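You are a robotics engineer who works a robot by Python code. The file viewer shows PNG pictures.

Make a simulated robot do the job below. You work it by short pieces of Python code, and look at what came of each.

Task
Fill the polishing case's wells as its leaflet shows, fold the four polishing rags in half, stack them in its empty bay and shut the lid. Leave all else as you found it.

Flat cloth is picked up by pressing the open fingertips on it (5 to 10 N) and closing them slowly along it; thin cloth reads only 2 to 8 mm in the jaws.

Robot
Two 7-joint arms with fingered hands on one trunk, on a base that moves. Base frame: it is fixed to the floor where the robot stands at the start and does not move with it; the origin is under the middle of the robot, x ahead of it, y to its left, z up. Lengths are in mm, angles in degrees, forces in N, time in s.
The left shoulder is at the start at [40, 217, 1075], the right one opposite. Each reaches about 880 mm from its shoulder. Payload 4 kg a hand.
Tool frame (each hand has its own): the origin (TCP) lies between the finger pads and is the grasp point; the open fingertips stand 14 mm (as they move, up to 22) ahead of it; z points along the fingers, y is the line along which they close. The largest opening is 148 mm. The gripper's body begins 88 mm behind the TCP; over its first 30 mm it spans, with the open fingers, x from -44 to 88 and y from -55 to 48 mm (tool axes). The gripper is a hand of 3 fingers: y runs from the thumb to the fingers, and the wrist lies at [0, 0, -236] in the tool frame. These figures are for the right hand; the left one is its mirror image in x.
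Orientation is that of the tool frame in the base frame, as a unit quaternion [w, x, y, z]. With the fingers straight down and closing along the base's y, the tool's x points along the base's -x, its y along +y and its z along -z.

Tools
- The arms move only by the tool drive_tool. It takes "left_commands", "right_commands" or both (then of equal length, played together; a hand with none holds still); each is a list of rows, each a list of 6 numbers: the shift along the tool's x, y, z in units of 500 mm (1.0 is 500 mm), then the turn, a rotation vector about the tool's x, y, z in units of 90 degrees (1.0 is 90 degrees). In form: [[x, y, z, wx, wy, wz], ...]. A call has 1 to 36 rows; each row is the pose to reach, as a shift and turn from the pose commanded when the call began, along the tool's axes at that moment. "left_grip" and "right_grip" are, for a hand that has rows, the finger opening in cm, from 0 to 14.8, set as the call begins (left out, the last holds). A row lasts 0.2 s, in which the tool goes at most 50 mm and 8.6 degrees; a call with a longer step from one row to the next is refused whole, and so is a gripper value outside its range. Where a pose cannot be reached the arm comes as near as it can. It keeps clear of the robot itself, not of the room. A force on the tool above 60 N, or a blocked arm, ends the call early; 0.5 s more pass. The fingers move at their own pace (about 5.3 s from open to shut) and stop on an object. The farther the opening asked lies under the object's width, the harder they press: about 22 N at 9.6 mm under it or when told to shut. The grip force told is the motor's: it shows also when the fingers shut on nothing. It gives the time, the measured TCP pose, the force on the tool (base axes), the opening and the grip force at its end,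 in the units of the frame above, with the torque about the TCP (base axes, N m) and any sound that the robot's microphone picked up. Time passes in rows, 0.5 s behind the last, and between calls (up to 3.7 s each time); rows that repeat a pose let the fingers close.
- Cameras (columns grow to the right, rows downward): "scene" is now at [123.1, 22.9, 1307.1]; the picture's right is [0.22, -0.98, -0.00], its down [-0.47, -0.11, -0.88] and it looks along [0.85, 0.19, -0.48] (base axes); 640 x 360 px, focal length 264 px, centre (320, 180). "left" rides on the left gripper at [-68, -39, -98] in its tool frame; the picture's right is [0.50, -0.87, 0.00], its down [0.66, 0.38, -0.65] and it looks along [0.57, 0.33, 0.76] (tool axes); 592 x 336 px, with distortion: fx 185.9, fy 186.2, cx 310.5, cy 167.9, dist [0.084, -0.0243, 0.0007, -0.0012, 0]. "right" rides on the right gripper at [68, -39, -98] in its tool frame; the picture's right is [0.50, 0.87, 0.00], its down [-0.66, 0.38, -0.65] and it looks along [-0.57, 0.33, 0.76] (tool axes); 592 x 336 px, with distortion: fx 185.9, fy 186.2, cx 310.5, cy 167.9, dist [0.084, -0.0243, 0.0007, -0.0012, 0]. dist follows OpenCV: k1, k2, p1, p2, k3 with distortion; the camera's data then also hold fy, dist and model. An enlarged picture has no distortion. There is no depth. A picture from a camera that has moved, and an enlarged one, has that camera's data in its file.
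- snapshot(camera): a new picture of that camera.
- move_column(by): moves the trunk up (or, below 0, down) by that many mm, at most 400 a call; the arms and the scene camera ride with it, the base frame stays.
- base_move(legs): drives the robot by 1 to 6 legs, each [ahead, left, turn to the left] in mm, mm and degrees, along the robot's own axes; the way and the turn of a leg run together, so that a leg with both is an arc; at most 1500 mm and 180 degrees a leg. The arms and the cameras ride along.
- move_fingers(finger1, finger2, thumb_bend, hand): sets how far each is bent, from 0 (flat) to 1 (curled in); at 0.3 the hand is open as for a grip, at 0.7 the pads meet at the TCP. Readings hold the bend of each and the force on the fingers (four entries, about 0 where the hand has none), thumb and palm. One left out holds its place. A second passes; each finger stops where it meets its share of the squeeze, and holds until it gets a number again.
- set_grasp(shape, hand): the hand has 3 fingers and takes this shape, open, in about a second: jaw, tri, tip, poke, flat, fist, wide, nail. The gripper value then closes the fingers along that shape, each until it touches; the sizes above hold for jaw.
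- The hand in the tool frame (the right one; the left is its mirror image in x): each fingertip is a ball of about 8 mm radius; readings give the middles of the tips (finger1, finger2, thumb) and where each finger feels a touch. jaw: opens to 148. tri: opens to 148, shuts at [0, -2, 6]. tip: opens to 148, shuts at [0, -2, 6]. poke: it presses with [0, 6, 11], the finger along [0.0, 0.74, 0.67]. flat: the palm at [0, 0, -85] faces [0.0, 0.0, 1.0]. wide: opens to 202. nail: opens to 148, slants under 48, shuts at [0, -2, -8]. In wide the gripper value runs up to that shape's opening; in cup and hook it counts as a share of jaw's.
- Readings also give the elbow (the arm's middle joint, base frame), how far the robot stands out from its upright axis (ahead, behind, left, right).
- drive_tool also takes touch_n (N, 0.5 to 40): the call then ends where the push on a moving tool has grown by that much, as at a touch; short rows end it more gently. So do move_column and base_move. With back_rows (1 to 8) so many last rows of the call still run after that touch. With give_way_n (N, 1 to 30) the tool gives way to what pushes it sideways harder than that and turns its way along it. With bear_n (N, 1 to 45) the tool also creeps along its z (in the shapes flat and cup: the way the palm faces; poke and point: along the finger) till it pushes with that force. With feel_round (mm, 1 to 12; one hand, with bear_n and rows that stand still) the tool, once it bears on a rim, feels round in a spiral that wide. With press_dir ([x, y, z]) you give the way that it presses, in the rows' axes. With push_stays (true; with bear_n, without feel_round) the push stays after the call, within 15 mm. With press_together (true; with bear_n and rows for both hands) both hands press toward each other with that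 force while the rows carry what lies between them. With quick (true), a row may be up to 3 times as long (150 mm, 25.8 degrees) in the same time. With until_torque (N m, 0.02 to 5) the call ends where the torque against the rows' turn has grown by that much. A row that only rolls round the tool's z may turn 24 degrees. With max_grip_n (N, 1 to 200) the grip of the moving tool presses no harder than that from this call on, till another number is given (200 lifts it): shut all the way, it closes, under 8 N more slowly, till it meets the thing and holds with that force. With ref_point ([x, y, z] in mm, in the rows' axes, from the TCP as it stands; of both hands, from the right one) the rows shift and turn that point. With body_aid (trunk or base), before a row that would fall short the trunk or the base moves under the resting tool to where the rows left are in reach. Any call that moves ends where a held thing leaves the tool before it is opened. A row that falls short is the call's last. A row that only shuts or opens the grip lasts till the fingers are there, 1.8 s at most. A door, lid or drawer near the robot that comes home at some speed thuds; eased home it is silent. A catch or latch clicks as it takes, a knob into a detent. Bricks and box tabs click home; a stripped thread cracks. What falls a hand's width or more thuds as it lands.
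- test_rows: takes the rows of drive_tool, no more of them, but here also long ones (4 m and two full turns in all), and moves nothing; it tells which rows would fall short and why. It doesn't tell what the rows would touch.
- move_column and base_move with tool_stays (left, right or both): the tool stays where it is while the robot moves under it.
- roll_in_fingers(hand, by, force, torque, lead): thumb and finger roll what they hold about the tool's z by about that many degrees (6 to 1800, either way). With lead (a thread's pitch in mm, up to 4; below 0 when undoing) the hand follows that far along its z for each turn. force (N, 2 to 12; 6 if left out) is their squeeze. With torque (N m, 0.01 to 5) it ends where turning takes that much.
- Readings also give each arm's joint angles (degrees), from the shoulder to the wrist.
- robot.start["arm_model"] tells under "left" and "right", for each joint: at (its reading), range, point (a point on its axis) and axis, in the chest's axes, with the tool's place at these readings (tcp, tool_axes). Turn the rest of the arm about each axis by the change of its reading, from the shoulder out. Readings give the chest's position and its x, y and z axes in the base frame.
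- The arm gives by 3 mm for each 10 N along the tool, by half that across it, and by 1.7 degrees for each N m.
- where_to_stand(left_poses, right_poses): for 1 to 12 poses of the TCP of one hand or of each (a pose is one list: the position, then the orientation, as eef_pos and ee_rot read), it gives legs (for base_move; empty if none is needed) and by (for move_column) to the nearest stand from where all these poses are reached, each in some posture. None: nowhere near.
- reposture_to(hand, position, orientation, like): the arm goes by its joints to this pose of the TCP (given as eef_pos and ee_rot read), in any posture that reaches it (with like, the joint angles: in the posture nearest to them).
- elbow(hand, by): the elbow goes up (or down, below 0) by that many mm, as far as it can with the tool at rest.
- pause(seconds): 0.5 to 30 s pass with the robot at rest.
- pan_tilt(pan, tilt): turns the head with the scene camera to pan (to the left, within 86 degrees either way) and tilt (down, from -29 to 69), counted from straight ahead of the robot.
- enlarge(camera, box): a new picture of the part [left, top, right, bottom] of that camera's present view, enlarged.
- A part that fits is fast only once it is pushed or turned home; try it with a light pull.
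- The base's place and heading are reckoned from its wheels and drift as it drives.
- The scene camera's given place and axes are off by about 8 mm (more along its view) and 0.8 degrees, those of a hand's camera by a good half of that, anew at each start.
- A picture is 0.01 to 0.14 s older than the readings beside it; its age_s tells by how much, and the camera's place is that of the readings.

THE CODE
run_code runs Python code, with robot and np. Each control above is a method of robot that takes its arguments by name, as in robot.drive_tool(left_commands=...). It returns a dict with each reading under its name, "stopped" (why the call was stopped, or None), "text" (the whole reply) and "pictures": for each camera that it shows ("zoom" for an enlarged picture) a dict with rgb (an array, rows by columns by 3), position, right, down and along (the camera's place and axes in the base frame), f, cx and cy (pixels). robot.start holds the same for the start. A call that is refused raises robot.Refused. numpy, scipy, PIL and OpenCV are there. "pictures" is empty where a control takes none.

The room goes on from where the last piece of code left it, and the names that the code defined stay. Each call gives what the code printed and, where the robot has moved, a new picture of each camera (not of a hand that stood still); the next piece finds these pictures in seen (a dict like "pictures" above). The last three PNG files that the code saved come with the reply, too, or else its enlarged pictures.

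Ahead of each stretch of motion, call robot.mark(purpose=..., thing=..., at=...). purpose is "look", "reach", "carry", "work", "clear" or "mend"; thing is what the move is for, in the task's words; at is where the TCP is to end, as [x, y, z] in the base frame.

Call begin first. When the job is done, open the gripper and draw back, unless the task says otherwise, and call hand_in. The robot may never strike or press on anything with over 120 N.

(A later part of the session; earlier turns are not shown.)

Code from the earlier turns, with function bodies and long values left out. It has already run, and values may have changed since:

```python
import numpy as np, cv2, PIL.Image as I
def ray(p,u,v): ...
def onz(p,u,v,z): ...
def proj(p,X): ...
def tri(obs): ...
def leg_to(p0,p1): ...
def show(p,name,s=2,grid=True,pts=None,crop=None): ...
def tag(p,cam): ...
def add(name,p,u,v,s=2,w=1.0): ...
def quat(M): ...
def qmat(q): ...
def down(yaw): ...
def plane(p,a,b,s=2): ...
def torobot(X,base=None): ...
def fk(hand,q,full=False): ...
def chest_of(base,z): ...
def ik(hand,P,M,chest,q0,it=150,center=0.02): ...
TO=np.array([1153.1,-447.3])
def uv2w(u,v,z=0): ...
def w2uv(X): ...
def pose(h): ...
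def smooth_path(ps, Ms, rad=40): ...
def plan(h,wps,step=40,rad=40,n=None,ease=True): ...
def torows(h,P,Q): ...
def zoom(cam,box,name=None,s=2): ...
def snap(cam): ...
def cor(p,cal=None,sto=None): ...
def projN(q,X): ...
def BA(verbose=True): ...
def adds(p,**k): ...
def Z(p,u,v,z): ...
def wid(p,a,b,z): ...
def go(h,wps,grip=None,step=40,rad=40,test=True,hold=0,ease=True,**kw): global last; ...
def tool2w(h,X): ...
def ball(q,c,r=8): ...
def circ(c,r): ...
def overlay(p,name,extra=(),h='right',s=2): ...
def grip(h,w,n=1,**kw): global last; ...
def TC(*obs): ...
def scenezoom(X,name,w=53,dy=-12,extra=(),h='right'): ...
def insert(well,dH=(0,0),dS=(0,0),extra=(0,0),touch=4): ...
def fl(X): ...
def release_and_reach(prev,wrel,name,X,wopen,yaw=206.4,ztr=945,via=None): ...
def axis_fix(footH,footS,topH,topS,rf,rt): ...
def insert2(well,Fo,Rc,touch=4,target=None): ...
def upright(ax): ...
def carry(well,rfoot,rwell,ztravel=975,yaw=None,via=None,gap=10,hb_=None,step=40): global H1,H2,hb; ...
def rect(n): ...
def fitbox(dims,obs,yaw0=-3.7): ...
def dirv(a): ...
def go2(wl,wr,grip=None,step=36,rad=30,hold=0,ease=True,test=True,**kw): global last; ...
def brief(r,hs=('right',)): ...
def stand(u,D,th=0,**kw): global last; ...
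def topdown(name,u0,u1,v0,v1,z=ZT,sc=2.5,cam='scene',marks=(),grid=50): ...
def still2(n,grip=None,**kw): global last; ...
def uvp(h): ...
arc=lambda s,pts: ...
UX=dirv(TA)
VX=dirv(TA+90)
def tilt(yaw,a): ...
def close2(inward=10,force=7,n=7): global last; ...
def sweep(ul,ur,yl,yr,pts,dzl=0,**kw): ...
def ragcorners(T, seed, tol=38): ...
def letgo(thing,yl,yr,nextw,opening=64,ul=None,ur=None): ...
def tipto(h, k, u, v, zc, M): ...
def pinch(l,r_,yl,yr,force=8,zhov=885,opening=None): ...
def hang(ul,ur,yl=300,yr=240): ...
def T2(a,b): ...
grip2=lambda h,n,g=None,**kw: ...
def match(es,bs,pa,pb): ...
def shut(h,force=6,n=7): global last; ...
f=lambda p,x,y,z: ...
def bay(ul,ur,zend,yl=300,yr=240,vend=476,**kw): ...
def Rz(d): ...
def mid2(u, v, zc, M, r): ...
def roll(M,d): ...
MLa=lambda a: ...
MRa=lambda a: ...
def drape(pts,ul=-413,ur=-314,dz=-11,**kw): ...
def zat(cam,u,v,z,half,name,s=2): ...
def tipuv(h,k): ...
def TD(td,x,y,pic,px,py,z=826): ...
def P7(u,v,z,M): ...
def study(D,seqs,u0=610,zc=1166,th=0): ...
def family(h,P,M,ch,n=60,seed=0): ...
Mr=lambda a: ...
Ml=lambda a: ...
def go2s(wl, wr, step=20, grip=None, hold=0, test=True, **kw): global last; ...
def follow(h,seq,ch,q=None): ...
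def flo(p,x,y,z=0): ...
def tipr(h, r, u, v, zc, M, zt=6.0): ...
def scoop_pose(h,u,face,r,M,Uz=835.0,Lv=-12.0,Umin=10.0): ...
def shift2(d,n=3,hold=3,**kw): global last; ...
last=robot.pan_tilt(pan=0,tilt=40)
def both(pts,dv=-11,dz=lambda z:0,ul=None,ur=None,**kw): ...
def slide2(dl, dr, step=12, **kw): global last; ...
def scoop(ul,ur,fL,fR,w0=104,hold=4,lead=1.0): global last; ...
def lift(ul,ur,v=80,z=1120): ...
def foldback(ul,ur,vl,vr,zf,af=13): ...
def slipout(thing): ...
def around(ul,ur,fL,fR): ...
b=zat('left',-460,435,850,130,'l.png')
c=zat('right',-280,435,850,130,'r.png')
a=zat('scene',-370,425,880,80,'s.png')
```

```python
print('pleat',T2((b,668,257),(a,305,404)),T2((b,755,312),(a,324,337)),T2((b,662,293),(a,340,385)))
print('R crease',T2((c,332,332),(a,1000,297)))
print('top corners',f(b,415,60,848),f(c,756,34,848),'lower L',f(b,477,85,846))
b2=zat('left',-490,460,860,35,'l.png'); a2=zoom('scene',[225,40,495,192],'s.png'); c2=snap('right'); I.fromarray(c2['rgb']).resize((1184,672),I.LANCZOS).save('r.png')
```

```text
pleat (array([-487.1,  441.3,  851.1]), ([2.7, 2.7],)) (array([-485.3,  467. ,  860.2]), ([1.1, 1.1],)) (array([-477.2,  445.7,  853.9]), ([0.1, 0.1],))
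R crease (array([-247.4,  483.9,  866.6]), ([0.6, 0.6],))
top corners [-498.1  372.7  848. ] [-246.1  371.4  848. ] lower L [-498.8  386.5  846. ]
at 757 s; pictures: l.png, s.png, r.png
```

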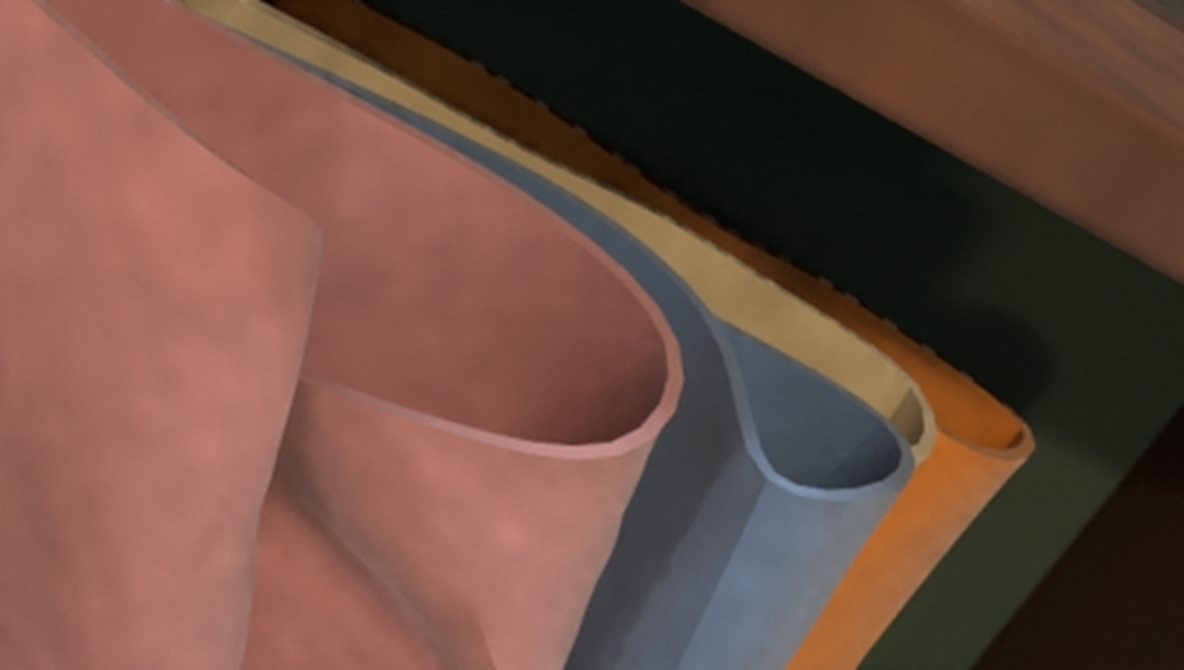

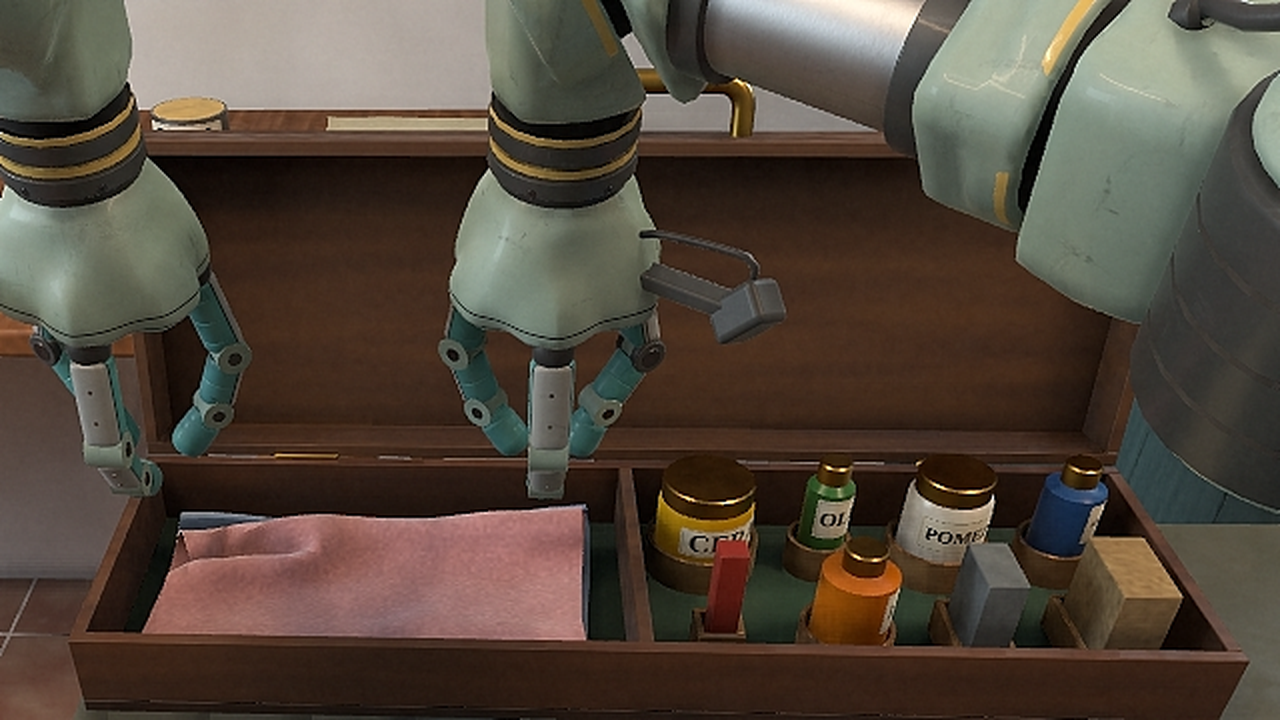

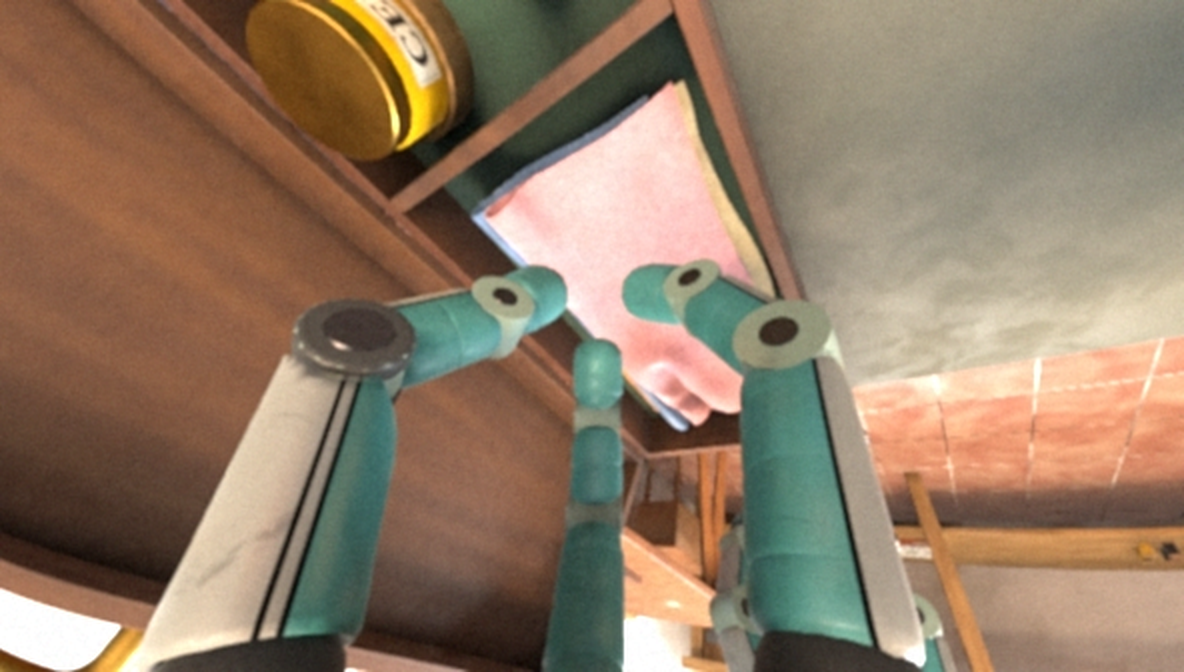

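```python
print([ (j['range']) for j in robot.start['arm_model']['right']['joints']] if 'joints' in robot.start['arm_model']['right'] else robot.start['arm_model']['right'])
print(last['text'])
for yaw in (150,210,270):
    M=tilt(yaw,55); print(yaw,[np.round([M[:,k]@UX,M[:,k]@VX,M[2,k]],2) for k in range(3)])
b0=snap('left'); I.fromarray(b0['rgb']).resize((1184,672),I.LANCZOS).save('l.png')
a3=zoom('scene',[340,40,400,74],'s.png')
```

```text
{'at': [116.47, 32.32, -81.68, 100.97, -113.21, 135.19, 113.91], 'range': [[-66.0, 170.0], [-23.0, 147.0], [-147.0, 147.0], [2.0, 144.0], [-164.0, 164.0], [-164.0, 164.0], [-172.0, 172.0]], 'point': [[35.5, -147.0, 0.9], [35.5, -217.1, 0.9], [118.3, -275.7, 42.5], [323.5, -387.3, 150.5], [370.9, -316.3, 189.5], [419.3, -142.1, 244.0], [419.6, -141.8, 189.0]], 'axis': [[0.0, -1.0, -0.0005], [0.4495, 0.0005, -0.8933], [0.7549, -0.5349, 0.3796], [-0.5139, -0.1227, 0.849], [0.2564, 0.9225, 0.2885], [-0.3479, 0.7945, -0.4977], [0.0058, 0.0057, -1.0]], 'slides': [False, False, False, False, False, False, False], 'tcp': [420.7, -140.7, 8.3], 'tool_axes': [[-1.0, 0.0002, -0.0058], [0.0001, 1.0, 0.0057], [0.0058, 0.0057, -1.0]]}
t: 757.3
left_eef_pos: [706.1, -17.2, 959.8]
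left_ee_rot: [-0.088, 0.885, 0.454, 0.051]
left_contact_force: [-0.2, 0.1, -0.4]
left_wrist_torque: [-0.01, -0.01, -0.02]
left_gripper_width: 23.0
left_grasp_force: 0.1
left_shape: jaw
left_bend: [0.64, 0.64, 0.63]
left_finger forces: [0.0, 0.0, 0.0, 0.1, 0.1, 0.1]
left_fingertips: [[-17.5, 9.5, 5.9], [17.1, 10.2, 5.6], [0.1, -18.7, 6.4]]
left_joint angles: [114.1, 18.9, -113.7, 61.4, -98.4, 94.0, 66.6]
left_elbow: [547.0, -303.0, 1190.0]
right_eef_pos: [904.8, -29.3, 960.1]
right_ee_rot: [-0.092, 0.836, -0.539, -0.053]
right_contact_force: [-0.4, 0.0, -1.4]
right_wrist_torque: [0.08, -0.08, -0.03]
right_gripper_width: 22.7
right_grasp_force: 0.2
right_shape: jaw
right_bend: [0.64, 0.64, 0.64]
right_finger forces: [0.0, 0.1, 0.0, 0.0, 0.1, 0.0]
right_fingertips: [[17.1, 8.4, 5.8], [-15.6, 10.1, 5.4], [-0.3, -19.5, 5.6]]
right_joint angles: [106.2, 5.3, -95.8, 52.7, -117.6, 106.6, 76.4]
right_elbow: [1077.0, -300.0, 1156.0]
left joints allow a turn about the tool's z of: [230.0, -110.0]
right joints allow a turn about the tool's z of: [100.0, -250.0]
trunk travel left (down, up): [-226.0, 279.0]
robot x, y, heading: [843.6, -683.8, 87.6]
stands out: [700.0, 280.0, 390.0, 290.0]
chest position: [840.4, -677.8, 1055.9]
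chest axes: [[0.0407, 0.9992, -0.0057], [-0.9992, 0.0407, -0.0006], [-0.0003, 0.0057, 1.0]]
head pan, tilt: [0.0, 39.9]
stops so far: 1, the hardest at 62 N
150 [array([-0.5, -0.5, -0.7]), array([-0.9,  0.3,  0.4]), array([ 0. ,  0.8, -0.6])]
210 [array([ 0.5, -0.5, -0.7]), array([-0.9, -0.3, -0.4]), array([ 0. ,  0.8, -0.6])]
270 [array([ 1., -0., -0.]), array([-0. , -0.6, -0.8]), array([ 0. ,  0.8, -0.6])]
at 757 s; pictures: l.png, s.png
```

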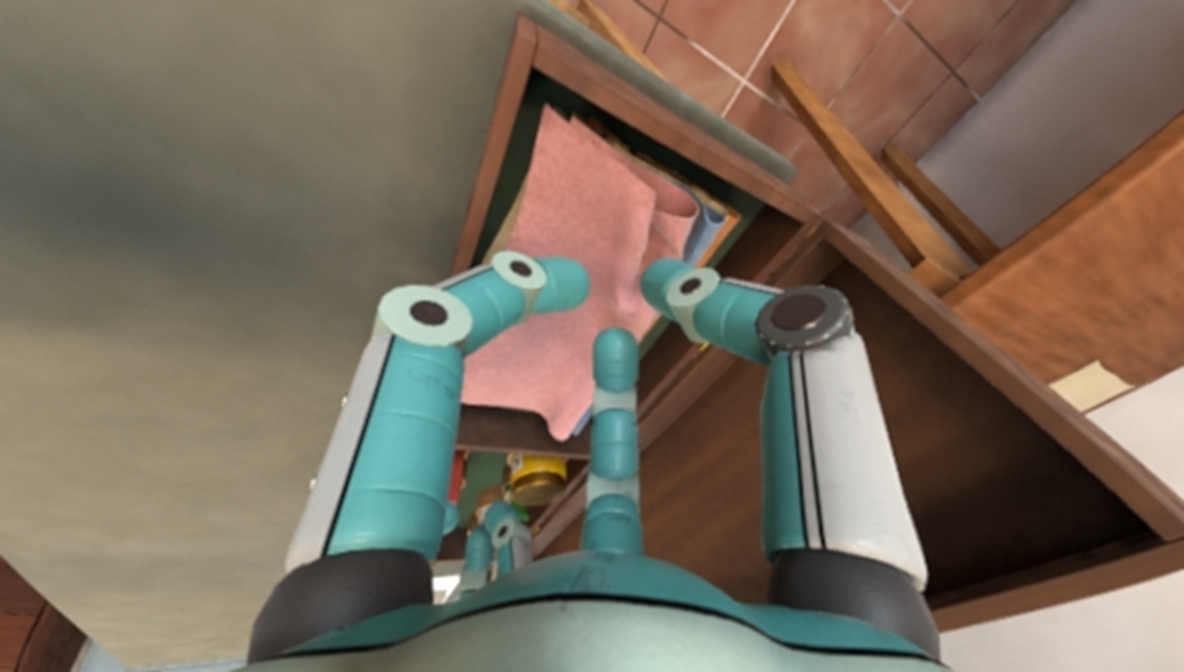

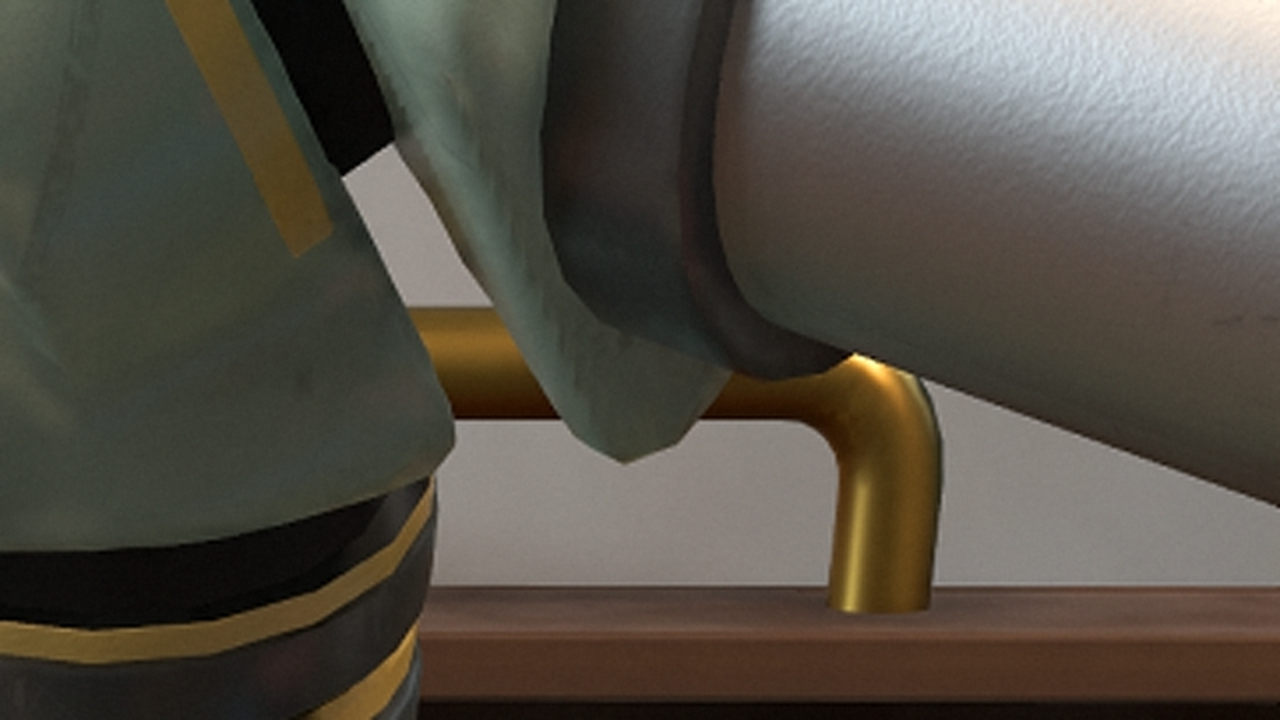

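```python
def ray(p,x,y):
    A=np.array(w2uv(Z(p,x,y,700.0)),float) if False else None
    q=cor(p); o=np.array(q['position'],float); X=Z(p,x,y,o[2]-200)
    ou=np.array([(o-np.r_[TO[:2],0])@UX,(o-np.r_[TO[:2],0])@VX,o[2]]); d=X-o; d=np.array([d@UX,d@VX,d[2]]); 
    if (X-o)@np.array(q['along'])<0: d=-d
    return ou,d/np.linalg.norm(d)
def onax(p,x,y,k,val):
    o,d=ray(p,x,y); return np.round(o+d*(val-o[k])/d[k],1)
print('case outer corners', f(b0,520,15,867), f(b0,531,70,867), f(b0,820,217,867), f(b0,800,228,867))
for u in (-521,):
    print('lid outer edge',onax(b0,830,222,0,u),onax(b0,1184,497,0,u))
print('lid inner rim corner',onax(b0,1163,538,0,-512),'inner panel corner',onax(b0,1143,537,0,-512))
for v in (570,580,590,600,610,620):
    print(v,'front edge',onax(a3,880,637,1,v),'back edge',onax(a3,880,587,1,v),'foot',onax(a3,880,603,1,v),'bar',onax(a3,450,363,1,v),'post',onax(a3,890,500,1,v))
print('hinge',f(a2,305,456,870),f(a2,1120,462,868),'front',f(a2,1247,662,867),f(a2,70,641,867))
```

```text
Traceback (most recent call last):
  File "code2", line 16, in onz
    o,d=ray(p,u,v); return o+d*(z-o[2])/d[2]
        ~~~^^^^^^^
  File "code274", line 3, in ray
    q=cor(p); o=np.array(q['position'],float); X=Z(p,x,y,o[2]-200)
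                                                 ~^^^^^^^^^^^^^^^^
  File "code21", line 4, in Z
    def Z(p,u,v,z): return onz(cor(p),u/2,v/2,z)
                               ~~~^^^
  File "code20", line 8, in cor
    U,_,Vt=np.linalg.svd(A); A=U@Vt
           ~~~~~~~~~~~~~^^^
RecursionError: maximum recursion depth exceeded
at 757 s; pictures: none, as the robot has not moved
```

```python
import linecache,ast
found=None
for name in sorted([k for k in linecache.cache if k.startswith('code') and k[4:].isdigit()],key=lambda k:int(k[4:])):
    if int(name[4:])>=274: continue
    src=''.join(linecache.getlines(name))
    try: tr=ast.parse(src)
    except Exception: continue
    for nd in tr.body:
        if isinstance(nd,ast.FunctionDef) and nd.name=='ray': found=(name,ast.get_source_segment(src,nd))
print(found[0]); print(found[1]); exec(found[1])
def rayuv(p,x,y):
    o,d=ray(cor(p),x/2,y/2); ou=np.array(w2uv(o),float); return ou,np.array([d@UX,d@VX,d[2]])
def onax(p,x,y,k,val):
    o,d=rayuv(p,x,y); return np.round(o+d*(val-o[k])/d[k],1)
print('case outer corners', f(b0,520,15,867), f(b0,531,70,867), f(b0,820,217,867), f(b0,800,228,867))
for u in (-521,):
    print('lid outer edge',onax(b0,830,222,0,u),onax(b0,1184,497,0,u))
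print('lid inner rim corner',onax(b0,1163,538,0,-512),'inner panel corner',onax(b0,1143,537,0,-512))
for v in (570,580,590,600,610,620):
    print(v,'front edge',onax(a3,880,637,1,v),'back edge',onax(a3,880,587,1,v),'foot',onax(a3,880,603,1,v),'bar',onax(a3,450,363,1,v),'post',onax(a3,890,500,1,v))
print('hinge',f(a2,305,456,870),f(a2,1120,462,868),'front',f(a2,1247,662,867),f(a2,70,641,867))
```

```text
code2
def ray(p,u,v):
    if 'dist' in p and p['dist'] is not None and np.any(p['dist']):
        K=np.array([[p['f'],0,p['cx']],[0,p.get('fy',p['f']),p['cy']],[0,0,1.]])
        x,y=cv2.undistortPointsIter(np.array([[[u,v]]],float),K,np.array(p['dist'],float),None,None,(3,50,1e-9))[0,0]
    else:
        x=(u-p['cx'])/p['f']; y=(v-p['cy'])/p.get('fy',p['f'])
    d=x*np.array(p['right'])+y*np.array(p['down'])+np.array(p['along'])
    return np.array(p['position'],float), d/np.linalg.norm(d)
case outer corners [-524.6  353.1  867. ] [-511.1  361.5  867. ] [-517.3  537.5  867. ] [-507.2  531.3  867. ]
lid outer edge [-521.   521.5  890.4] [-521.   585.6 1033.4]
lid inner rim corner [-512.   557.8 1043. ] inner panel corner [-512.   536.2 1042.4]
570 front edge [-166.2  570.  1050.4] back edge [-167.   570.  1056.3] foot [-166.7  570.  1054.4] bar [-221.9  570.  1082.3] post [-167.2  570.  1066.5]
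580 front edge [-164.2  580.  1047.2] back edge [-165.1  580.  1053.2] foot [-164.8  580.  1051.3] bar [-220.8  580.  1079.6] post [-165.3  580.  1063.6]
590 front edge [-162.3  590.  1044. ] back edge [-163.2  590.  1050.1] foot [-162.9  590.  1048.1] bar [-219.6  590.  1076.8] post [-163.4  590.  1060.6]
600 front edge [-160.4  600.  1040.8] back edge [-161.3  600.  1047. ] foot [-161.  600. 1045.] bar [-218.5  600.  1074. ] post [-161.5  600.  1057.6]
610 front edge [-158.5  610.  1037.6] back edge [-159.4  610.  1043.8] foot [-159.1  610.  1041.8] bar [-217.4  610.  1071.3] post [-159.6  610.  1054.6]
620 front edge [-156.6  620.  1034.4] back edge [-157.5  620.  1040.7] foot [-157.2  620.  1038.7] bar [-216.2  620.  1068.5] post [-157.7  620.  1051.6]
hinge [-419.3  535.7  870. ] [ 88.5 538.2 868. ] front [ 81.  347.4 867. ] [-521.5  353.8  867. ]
at 757 s; pictures: none, as the robot has not moved
```

```python
HV,HZ=540.,868.
rad=np.hypot(612-HV,1071-HZ); ph0=np.degrees(np.arctan2(1071-HZ,-(612-HV))); print(rad,ph0)
base=last['robot x, y, heading']
def chk(u,e0,e1,ch,q0=None,verbose=True):
    q=np.array(last['right_joint angles']) if q0 is None else q0
    seq=[(uv2w(u,612-90*np.cos(np.radians(e0)),1071+90*np.sin(np.radians(e0))),tilt(270,90-e0))]
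    for s in np.linspace(0,1,7):
        ph=np.radians(ph0-102*s); e=e0+(e1-e0)*s
        seq.append((uv2w(u,HV-rad*np.cos(ph),HZ+rad*np.sin(ph)),tilt(270,90-e)))
    for P,M in seq:
        q,err,mg,el=ik('right',P,M,ch,q)
        print(np.round(w2uv(P)),'err',round(err,1),'mg',round(mg),'q',np.round(q).tolist(),'elbow',np.round(w2uv(el)))
for z in (1056,1150):
    for e0,e1 in ((30,30),(40,30)):
        print(z,e0,e1); chk(-218,e0,e1,chest_of(base,z))
```

```text
215.3903433304288 109.52856802505393
1056 30 30
[-218.  534. 1116.] err 0.0 mg 35 q [117.0, 12.0, -111.0, 61.0, -127.0, 63.0, 46.0] elbow [ -38.  117. 1214.]
[-218.  612. 1071.] err 3.2 mg 9 q [103.0, -7.0, -105.0, 11.0, -108.0, 50.0, 14.0] elbow [-157.  139. 1131.]
[-218.  550. 1083.] err 0.0 mg 34 q [114.0, 11.0, -112.0, 58.0, -128.0, 59.0, 48.0] elbow [ -44.  127. 1193.]
[-218.  486. 1077.] err 0.0 mg 27 q [120.0, 17.0, -116.0, 81.0, -137.0, 66.0, 63.0] elbow [  -3.  106. 1224.]
[-218.  428. 1052.] err 0.0 mg 19 q [123.0, 20.0, -119.0, 98.0, -145.0, 72.0, 75.0] elbow [  18.   92. 1239.]
[-218.  379. 1011.] err 0.0 mg 11 q [124.0, 21.0, -122.0, 112.0, -153.0, 78.0, 86.0] elbow [  23.   89. 1241.]
[-218.  344.  957.] err 0.0 mg 1 q [122.0, 19.0, -127.0, 121.0, -163.0, 84.0, 96.0] elbow [  11.   99. 1229.]
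[-218.  326.  896.] err 38.0 mg 0 q [126.0, 4.0, -147.0, 124.0, -164.0, 77.0, 126.0] elbow [ -76.   98. 1253.]
1056 40 30
[-218.  543. 1129.] err 0.0 mg 26 q [114.0, 3.0, -103.0, 35.0, -115.0, 73.0, 17.0] elbow [ -95.  124. 1203.]
[-218.  612. 1071.] err 73.1 mg 12 q [115.0, 2.0, -135.0, 40.0, -77.0, 46.0, 25.0] elbow [ -90.  128. 1194.]
[-218.  550. 1083.] err 0.0 mg 30 q [112.0, 7.0, -107.0, 45.0, -118.0, 66.0, 29.0] elbow [ -71.  131. 1187.]
[-218.  486. 1077.] err 0.0 mg 36 q [118.0, 16.0, -111.0, 74.0, -128.0, 69.0, 50.0] elbow [ -11.  110. 1220.]
[-218.  428. 1052.] err 0.0 mg 27 q [122.0, 21.0, -115.0, 94.0, -137.0, 73.0, 66.0] elbow [  18.   94. 1235.]
[-218.  379. 1011.] err 0.0 mg 16 q [123.0, 22.0, -120.0, 110.0, -148.0, 77.0, 81.0] elbow [  27.   89. 1238.]
[-218.  344.  957.] err 0.0 mg 3 q [122.0, 20.0, -126.0, 120.0, -161.0, 83.0, 94.0] elbow [  16.   99. 1228.]
[-218.  326.  896.] err 38.0 mg 0 q [126.0, 4.0, -147.0, 124.0, -164.0, 77.0, 126.0] elbow [ -76.   98. 1253.]
1150 30 30
[-218.  534. 1116.] err 0.0 mg 26 q [111.0, 13.0, -116.0, 69.0, -138.0, 58.0, 62.0] elbow [ -26.  131. 1272.]
[-218.  612. 1071.] err 0.0 mg 24 q [98.0, 1.0, -109.0, 31.0, -124.0, 45.0, 39.0] elbow [-107.  152. 1191.]
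[-218.  550. 1083.] err 0.0 mg 25 q [107.0, 12.0, -117.0, 65.0, -139.0, 55.0, 64.0] elbow [ -35.  139. 1248.]
[-218.  486. 1077.] err 0.0 mg 15 q [113.0, 17.0, -121.0, 86.0, -149.0, 64.0, 77.0] elbow [  -3.  124. 1278.]
[-218.  428. 1052.] err 0.0 mg 6 q [116.0, 19.0, -124.0, 102.0, -158.0, 72.0, 87.0] elbow [  10.  116. 1289.]
[-218.  379. 1011.] err 9.0 mg 0 q [119.0, 15.0, -135.0, 113.0, -164.0, 76.0, 104.0] elbow [ -12.  113. 1307.]
[-218.  344.  957.] err 48.0 mg 0 q [121.0, 3.0, -147.0, 119.0, -164.0, 76.0, 128.0] elbow [ -84.  114. 1319.]
[-218.  326.  896.] err 92.9 mg 0 q [114.0, -3.0, -147.0, 120.0, -164.0, 83.0, 135.0] elbow [-120.  130. 1278.]
1150 40 30
[-218.  543. 1129.] err 0.0 mg 32 q [109.0, 9.0, -108.0, 52.0, -122.0, 65.0, 36.0] elbow [ -55.  136. 1264.]
[-218.  612. 1071.] err 23.9 mg 20 q [100.0, -2.0, -118.0, 22.0, -98.0, 51.0, 20.0] elbow [-126.  148. 1200.]
[-218.  550. 1083.] err 0.0 mg 33 q [106.0, 10.0, -111.0, 56.0, -126.0, 60.0, 45.0] elbow [ -49.  142. 1242.]
[-218.  486. 1077.] err 0.0 mg 26 q [112.0, 17.0, -116.0, 81.0, -138.0, 65.0, 64.0] elbow [  -5.  126. 1274.]
[-218.  428. 1052.] err 0.0 mg 15 q [115.0, 20.0, -121.0, 99.0, -149.0, 71.0, 80.0] elbow [  14.  116. 1287.]
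[-218.  379. 1011.] err 0.0 mg 2 q [115.0, 19.0, -126.0, 112.0, -162.0, 78.0, 93.0] elbow [  13.  118. 1285.]
[-218.  344.  957.] err 36.2 mg 0 q [121.0, 4.0, -147.0, 119.0, -164.0, 74.0, 126.0] elbow [ -75.  114. 1320.]
[-218.  326.  896.] err 92.9 mg 0 q [114.0, -3.0, -147.0, 120.0, -164.0, 83.0, 135.0] elbow [-120.  130. 1278.]
at 757 s; pictures: none, as the robot has not moved
```

```python
def arc(u,e0,e1,n=8,s0=0,s1=1,hv=HV,hz=HZ,r=None,p0=None,sweep=102):
    r=r or rad; p0=p0 or ph0; out=[]
    for s in np.linspace(s0,s1,n):
        ph=np.radians(p0-sweep*s); e=e0+(e1-e0)*s
        out.append((uv2w(u,hv-r*np.cos(ph),hz+r*np.sin(ph)),tilt(270,90-e)))
    return out
for e0,e1 in ((28,30),(28,40),(28,45),(32,45),(25,15)):
    seq=[(uv2w(-218,612-90*np.cos(np.radians(e0)),1071+90*np.sin(np.radians(e0))),tilt(270,90-e0))]+arc(-218,e0,e1)
    rows=torows('right',[s[0] for s in seq],[s[1] for s in seq])
    print(e0,e1,robot.test_rows(right_commands=rows)['text'][:900])
for z in (1000,1056,1100):
    print(z); chk(-218,30,45,chest_of(base,z))
```

```text
28 30 right hand would fall short: row 9 (row 9: joint 3, 5 at its end (1 is at the shoulder); short by 28.0 mm and 0.0 degrees; another posture of the arm reaches the last pose; with body_aid the robot looks for a place from which the rows are in reach)
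right fingertips at the last pose, as now bent (base frame): [[972.0, -108.0, 885.0], [939.0, -106.0, 884.0], [956.0, -93.0, 910.0]]
28 40 every row is in reach
right fingertips at the last pose, as now bent (base frame): [[972.0, -110.0, 885.0], [939.0, -108.0, 885.0], [957.0, -91.0, 907.0]]
28 45 every row is in reach
right fingertips at the last pose, as now bent (base frame): [[972.0, -111.0, 885.0], [939.0, -109.0, 885.0], [957.0, -90.0, 905.0]]
32 45 right hand would fall short: row 2 (row 2: the arm is stretched; short by 6.0 mm and 0.0 degrees; another posture of the arm reaches the last pose; with body_aid the robot looks for a place from which the rows are in reach)
right fingertips at the last pose, as now bent (base frame): [[972.0, -111.0, 885.0], [939.0, -109.0, 885.0], [957.0, -90.0, 905.0]]
25 15 right hand would fall short: row 7, 8, 9 (row 7: joint 3, 5 at its end (1 is at the shoulder); short by 29.0 mm and 2.0 degrees; another posture of the arm reaches the last pose; with body_aid the robot looks for a place from which the rows are in reach)
right fingertips at the last pose, as now bent (base frame): [[973.0, -105.0, 886.0], [940.0, -103.0, 885.0], [956.0, -97.0, 913.0]]
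1000
[-218.  534. 1116.] err 0.0 mg 32 q [120.0, 9.0, -107.0, 52.0, -122.0, 66.0, 35.0] elbow [ -56.  110. 1175.]
[-218.  612. 1071.] err 24.6 mg 20 q [110.0, -2.0, -119.0, 22.0, -97.0, 51.0, 20.0] elbow [-125.  133. 1116.]
[-218.  550. 1083.] err 0.0 mg 30 q [116.0, 7.0, -107.0, 46.0, -120.0, 65.0, 31.0] elbow [ -69.  121. 1154.]
[-218.  486. 1077.] err 0.0 mg 38 q [122.0, 15.0, -109.0, 70.0, -125.0, 71.0, 44.0] elbow [ -18.  100. 1184.]
[-218.  428. 1052.] err 0.0 mg 36 q [125.0, 20.0, -110.0, 87.0, -128.0, 77.0, 53.0] elbow [  13.   84. 1197.]
[-218.  379. 1011.] err 0.0 mg 32 q [126.0, 23.0, -112.0, 101.0, -132.0, 80.0, 62.0] elbow [  32.   78. 1197.]
[-218.  344.  957.] err 0.0 mg 28 q [124.0, 24.0, -114.0, 110.0, -136.0, 82.0, 71.0] elbow [  38.   83. 1186.]
[-218.  326.  896.] err 0.0 mg 22 q [120.0, 23.0, -117.0, 115.0, -142.0, 81.0, 79.0] elbow [  36.   98. 1162.]
1056
[-218.  534. 1116.] err 0.0 mg 35 q [117.0, 12.0, -111.0, 61.0, -127.0, 63.0, 46.0] elbow [ -38.  117. 1214.]
[-218.  612. 1071.] err 3.2 mg 9 q [103.0, -7.0, -105.0, 11.0, -108.0, 50.0, 14.0] elbow [-157.  139. 1131.]
[-218.  550. 1083.] err 0.0 mg 33 q [113.0, 10.0, -110.0, 55.0, -125.0, 61.0, 42.0] elbow [ -50.  128. 1191.]
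[-218.  486. 1077.] err 0.0 mg 34 q [119.0, 16.0, -112.0, 76.0, -130.0, 68.0, 53.0] elbow [  -8.  109. 1221.]
[-218.  428. 1052.] err 0.0 mg 30 q [122.0, 20.0, -114.0, 92.0, -134.0, 74.0, 62.0] elbow [  18.   95. 1233.]
[-218.  379. 1011.] err 0.0 mg 26 q [122.0, 23.0, -115.0, 105.0, -138.0, 78.0, 71.0] elbow [  31.   92. 1232.]
[-218.  344.  957.] err 0.0 mg 20 q [120.0, 23.0, -118.0, 113.0, -144.0, 80.0, 79.0] elbow [  33.   99. 1217.]
[-218.  326.  896.] err 0.0 mg 14 q [114.0, 22.0, -121.0, 116.0, -150.0, 80.0, 85.0] elbow [  28.  114. 1188.]
1100
[-218.  534. 1116.] err 0.0 mg 32 q [115.0, 13.0, -114.0, 66.0, -132.0, 60.0, 54.0] elbow [ -30.  123. 1242.]
[-218.  612. 1071.] err 0.0 mg 22 q [101.0, -1.0, -106.0, 25.0, -119.0, 49.0, 29.0] elbow [-121.  147. 1162.]
[-218.  550. 1083.] err 0.0 mg 34 q [110.0, 11.0, -113.0, 60.0, -129.0, 59.0, 50.0] elbow [ -42.  134. 1218.]
[-218.  486. 1077.] err 0.0 mg 29 q [116.0, 17.0, -115.0, 80.0, -135.0, 66.0, 60.0] elbow [  -5.  116. 1248.]
[-218.  428. 1052.] err 0.0 mg 25 q [119.0, 20.0, -116.0, 95.0, -139.0, 72.0, 69.0] elbow [  18.  105. 1259.]
[-218.  379. 1011.] err 0.0 mg 20 q [119.0, 22.0, -118.0, 107.0, -144.0, 76.0, 77.0] elbow [  27.  103. 1256.]
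[-218.  344.  957.] err 0.0 mg 14 q [116.0, 22.0, -121.0, 114.0, -150.0, 79.0, 85.0] elbow [  27.  112. 1238.]
[-218.  326.  896.] err 0.0 mg 8 q [110.0, 21.0, -124.0, 116.0, -156.0, 80.0, 90.0] elbow [  20.  126. 1205.]
at 757 s; pictures: scene
```

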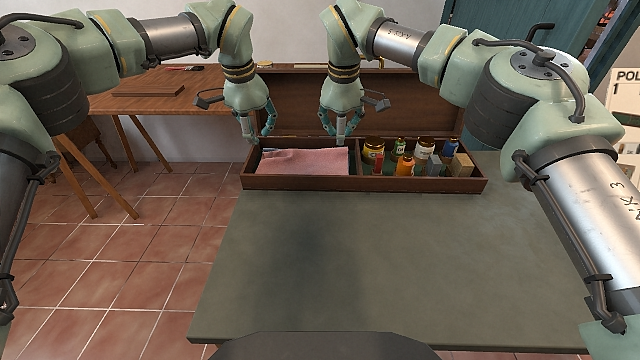

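```python
def chk2(u,e0,e1,ch):
    q=np.array(last['right_joint angles']); res=[]
    seq=[(uv2w(u,616-90*np.cos(np.radians(e0)),1071+90*np.sin(np.radians(e0))),tilt(270,90-e0))]+arc(u,e0,e1,r=rad+0,p0=ph0+1.2,sweep=104)
    for P,M in seq:
        q,err,mg,el=ik('right',P,M,ch,q); res.append((round(err),round(mg),round(q[3])))
    return res[1],res[-2],res[-1]
for du,dv,dh in ((0,0,0),(0,0,12),(0,0,20),(0,40,0),(40,40,0),(40,20,15)):
    bb=np.array(base)+np.r_[(UX*du+VX*dv)[:2],dh]
    for z in (1056,1110):
        print(du,dv,dh,z,[(e0,e1,chk2(-218,e0,e1,chest_of(bb,z))) for e0,e1 in ((33,45),(40,45))])
```

```text
0 0 0 1056 [(33, 45, ((21, 19, 21), (0, 20, 114), (0, 14, 116))), (40, 45, ((55, 10, 12), (0, 21, 113), (0, 14, 116)))]
0 0 0 1110 [(33, 45, ((6, 9, 11), (0, 12, 115), (0, 6, 116))), (40, 45, ((42, 1, 3), (955, 0, 2), (0, 5, 116)))]
0 0 12 1056 [(33, 45, ((0, 37, 46), (0, 14, 124), (0, 8, 127))), (40, 45, ((0, 27, 29), (0, 16, 124), (0, 8, 127)))]
0 0 12 1110 [(33, 45, ((0, 35, 52), (0, 6, 125), (0, 0, 126))), (40, 45, ((0, 38, 40), (0, 8, 124), (0, 0, 126)))]
0 0 20 1056 [(33, 45, ((0, 32, 61), (0, 10, 131), (0, 4, 133))), (40, 45, ((0, 38, 50), (0, 12, 130), (0, 4, 133)))]
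0 0 20 1110 [(33, 45, ((0, 27, 65), (0, 2, 132), (15, 0, 133))), (40, 45, ((0, 37, 56), (0, 3, 131), (15, 0, 133)))]
0 40 0 1056 [(33, 45, ((0, 28, 42), (0, 18, 122), (0, 11, 125))), (40, 45, ((0, 17, 19), (0, 19, 122), (0, 11, 125)))]
0 40 0 1110 [(33, 45, ((0, 30, 48), (0, 10, 123), (0, 3, 124))), (40, 45, ((0, 26, 34), (0, 11, 122), (0, 3, 124)))]
40 40 0 1056 [(33, 45, ((0, 22, 34), (0, 21, 118), (0, 15, 121))), (40, 45, ((9, 12, 14), (0, 22, 118), (0, 15, 121)))]
40 40 0 1110 [(33, 45, ((0, 24, 42), (0, 13, 119), (0, 7, 120))), (40, 45, ((0, 17, 22), (0, 14, 119), (0, 7, 120)))]
40 20 15 1056 [(33, 45, ((0, 34, 57), (0, 15, 127), (0, 9, 130))), (40, 45, ((0, 38, 45), (0, 16, 126), (0, 9, 130)))]
40 20 15 1110 [(33, 45, ((0, 29, 61), (0, 7, 128), (0, 1, 129))), (40, 45, ((0, 36, 52), (0, 8, 127), (0, 1, 129)))]
at 757 s; pictures: none, as the robot has not moved
```

```python
e0=40.
pre=uv2w(-218,612-85*np.cos(np.radians(e0)),1071+85*np.sin(np.radians(e0)))
robot.mark(purpose='reach',thing='lid of the polishing case',at=fl(pre))
last=robot.base_move(legs=[[0,0,12]]); print(last['stopped'],last['robot x, y, heading'],uvp('left'),uvp('right'))
l=uvp('left'); Ml=pose('left')[1]
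go2s([(uv2w(l[0]+5,l[1]-70,1000),Ml),(uv2w(-590,170,1010),Ml)],[(uv2w(-300,445,1065),tilt(245,32)),(pre,tilt(270,90-e0))],step=30,grip=38)
b=zat('left',-500,500,950,120,'l.png'); c=zat('right',-218,610,1065,90,'r.png'); a=zat('scene',-218,600,1060,45,'s.png')
```

```text
None [843.6, -683.4, 100.0] [-605.6  350.   960. ] [-410.9  392.3  960. ]
t 762.3 stopped: None ['stops so far: 1, the hardest at 62 N']
  left uv [-590.7  170.1 1009.5] F [0.6, 0.2, -0.3] w 38.1 gf 0.1 ff [0.1, 0.0, 0.0, 0.1, 0.0, 0.1] 
    tips [[-23.3, 13.5, 5.7], [23.5, 13.4, 5.0], [0.4, -26.6, 6.4]] q [130.0, 39.0, -110.0, 108.0, -100.0, 98.0, 91.0] chest z 1055.9
  right uv [-219.1  546.9 1125.8] F [0.3, -2.2, -2.0] w 38.6 gf 0.1 ff [0.0, 0.1, 0.0, 0.0, 0.0, 0.1] 
    tips [[24.0, 12.4, 5.6], [-22.6, 14.7, 5.7], [0.2, -26.5, 6.0]] q [118.0, 26.0, -103.0, 61.0, -128.0, 80.0, 29.0] chest z 1055.9
at 762 s; pictures: scene, right, left, l.png, r.png, s.png
```

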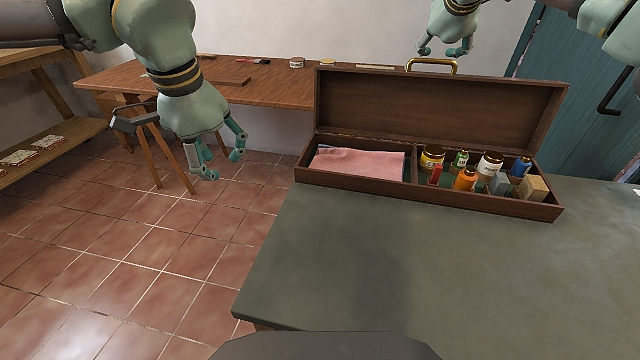

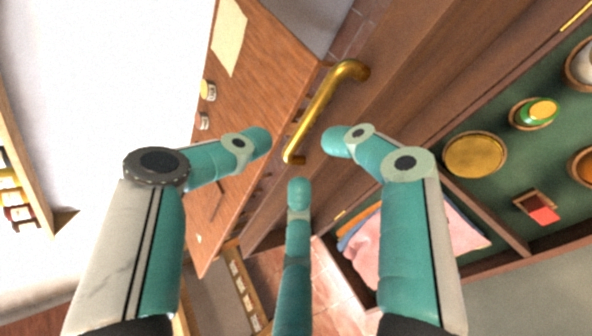

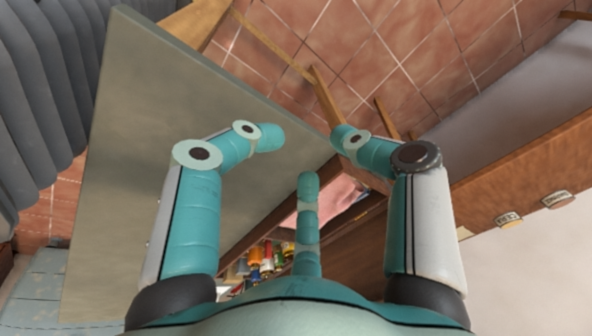

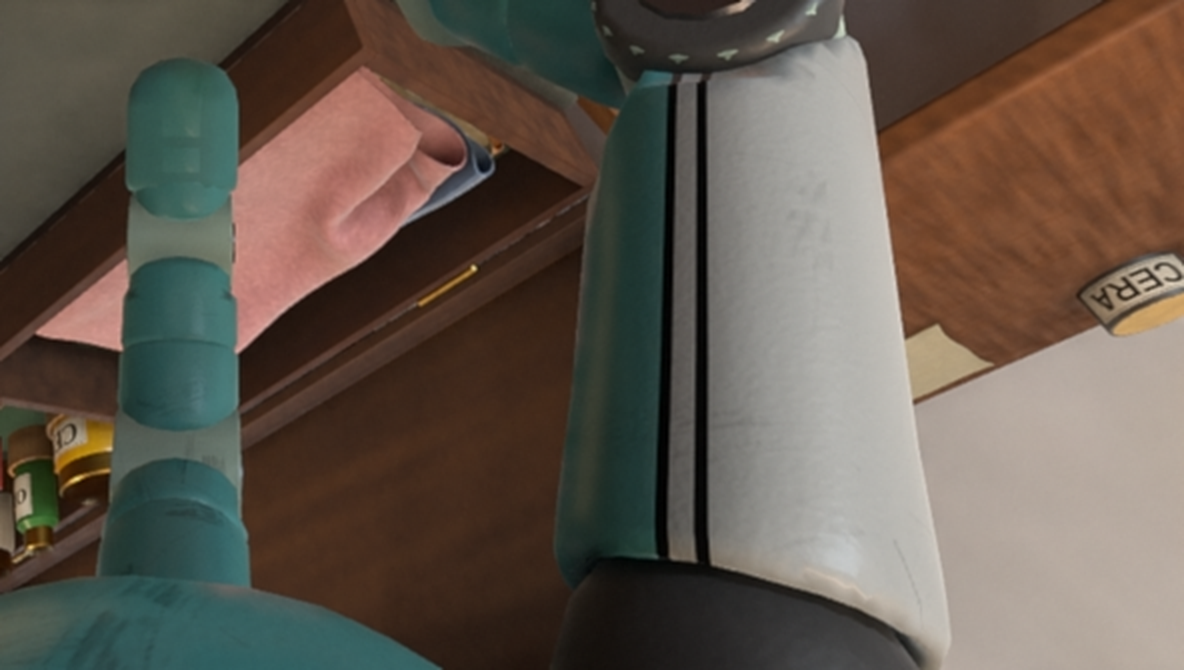

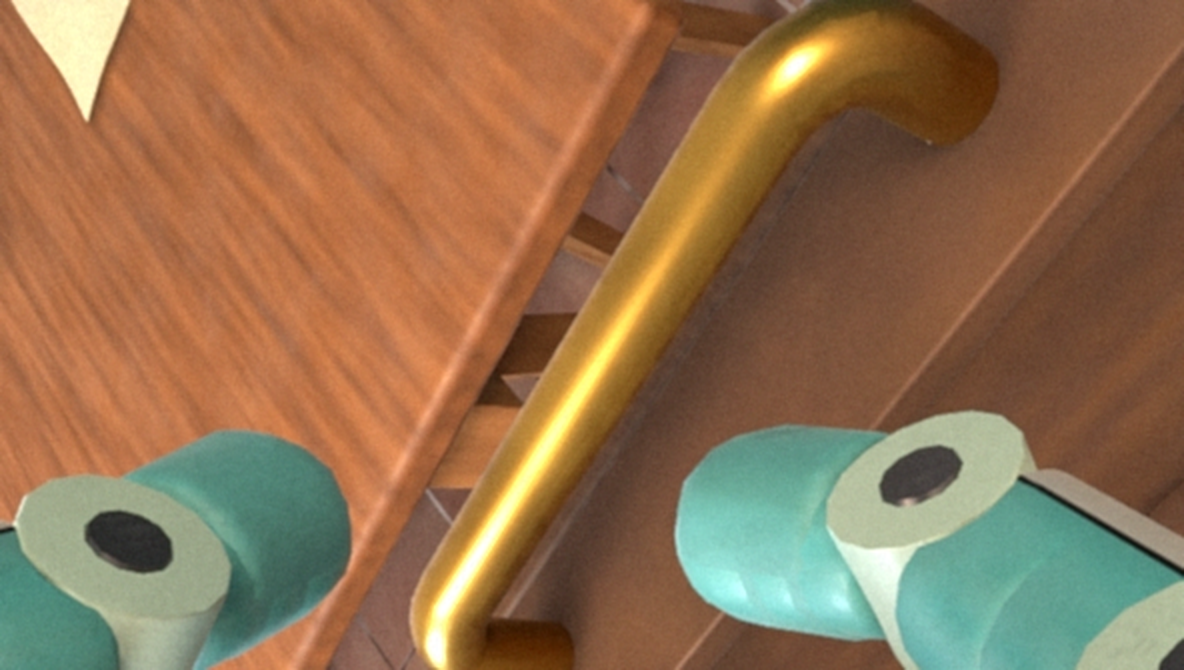

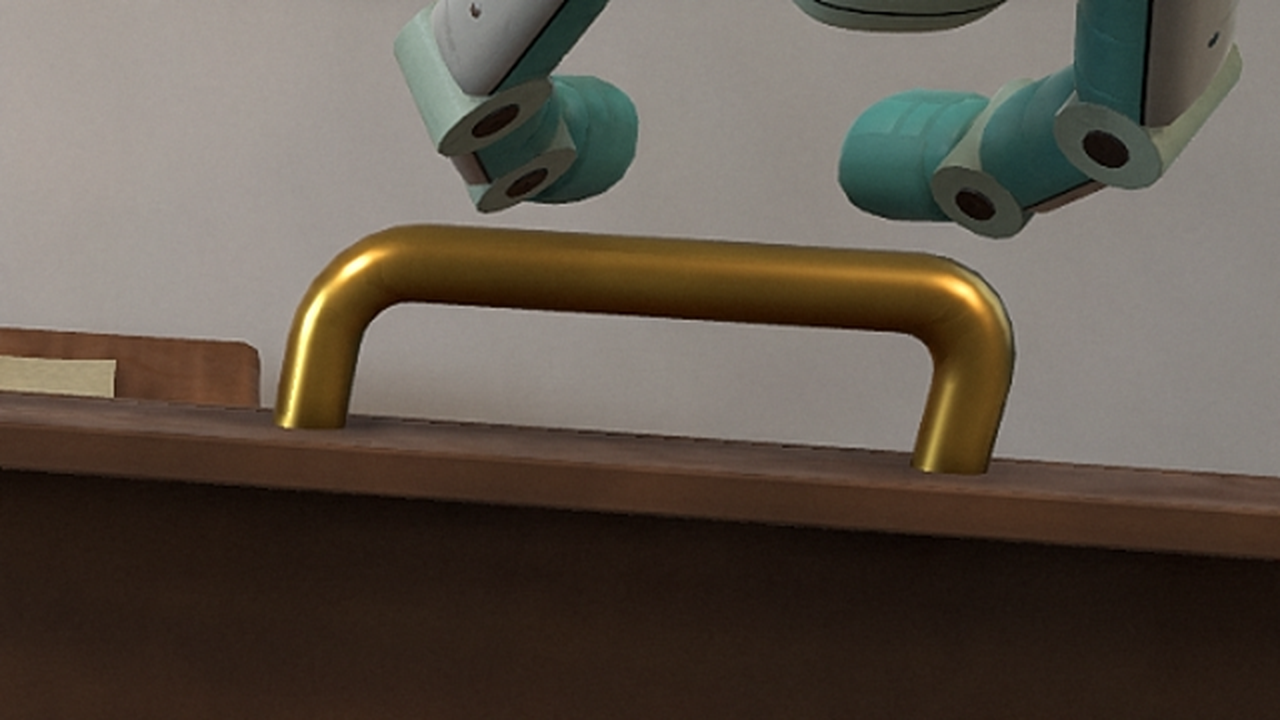

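```python
def line2(p1,A1,B1,p2,A2,B2,us=(-270,-218,-166)):
    pl=[]
    for p,A,B in ((p1,A1,B1),(p2,A2,B2)):
        o,d1=rayuv(p,*A); _,d2=rayuv(p,*B); n=np.cross(d1,d2); n/=np.linalg.norm(n); pl.append((n,n@o))
    return [np.round(np.r_[u,np.linalg.solve([pl[0][0][1:],pl[1][0][1:]],[pl[0][1]-pl[0][0][0]*u,pl[1][1]-pl[1][0][0]*u])],1) for u in us]
print('bar',line2(c,(735,150),(478,560),a,(420,263),(920,293)))
print('bar top/bottom silhouettes',line2(c,(680,150),(437,560),a,(420,263),(920,293),us=(-218,)),line2(c,(790,150),(520,560),a,(420,263),(920,293),us=(-218,)))
print('front edge',line2(c,(1184,42),(880,422),a,(0,425),(1280,513)))
print('back edge',line2(c,(815,160),(510,610),a,(0,392),(1280,477)))
print('foot R',T2((c,945,75),(a,952,467)))
c2=zoom('right',[480,0,592,64],'r.png'); c3=zoom('right',[300,185,400,242],'l.png'); a2=zoom('scene',[290,110,570,225],'s.png')
```

```text
bar [array([-270. ,  598.1, 1074.8]), array([-218. ,  597.4, 1074.9]), array([-166. ,  596.7, 1075. ])]
bar top/bottom silhouettes [array([-218. ,  606.8, 1072.3])] [array([-218. ,  589. , 1077.2])]
front edge [array([-270. ,  569.4, 1050.9]), array([-218. ,  569.3, 1050.9]), array([-166. ,  569.1, 1050.9])]
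back edge [array([-270. ,  608. , 1044.7]), array([-218. ,  606.9, 1045.1]), array([-166. ,  605.8, 1045.4])]
foot R (array([-163. ,  594.5, 1047.2]), ([1.0, 1.0],))
at 762 s; pictures: r.png, l.png, s.png
```

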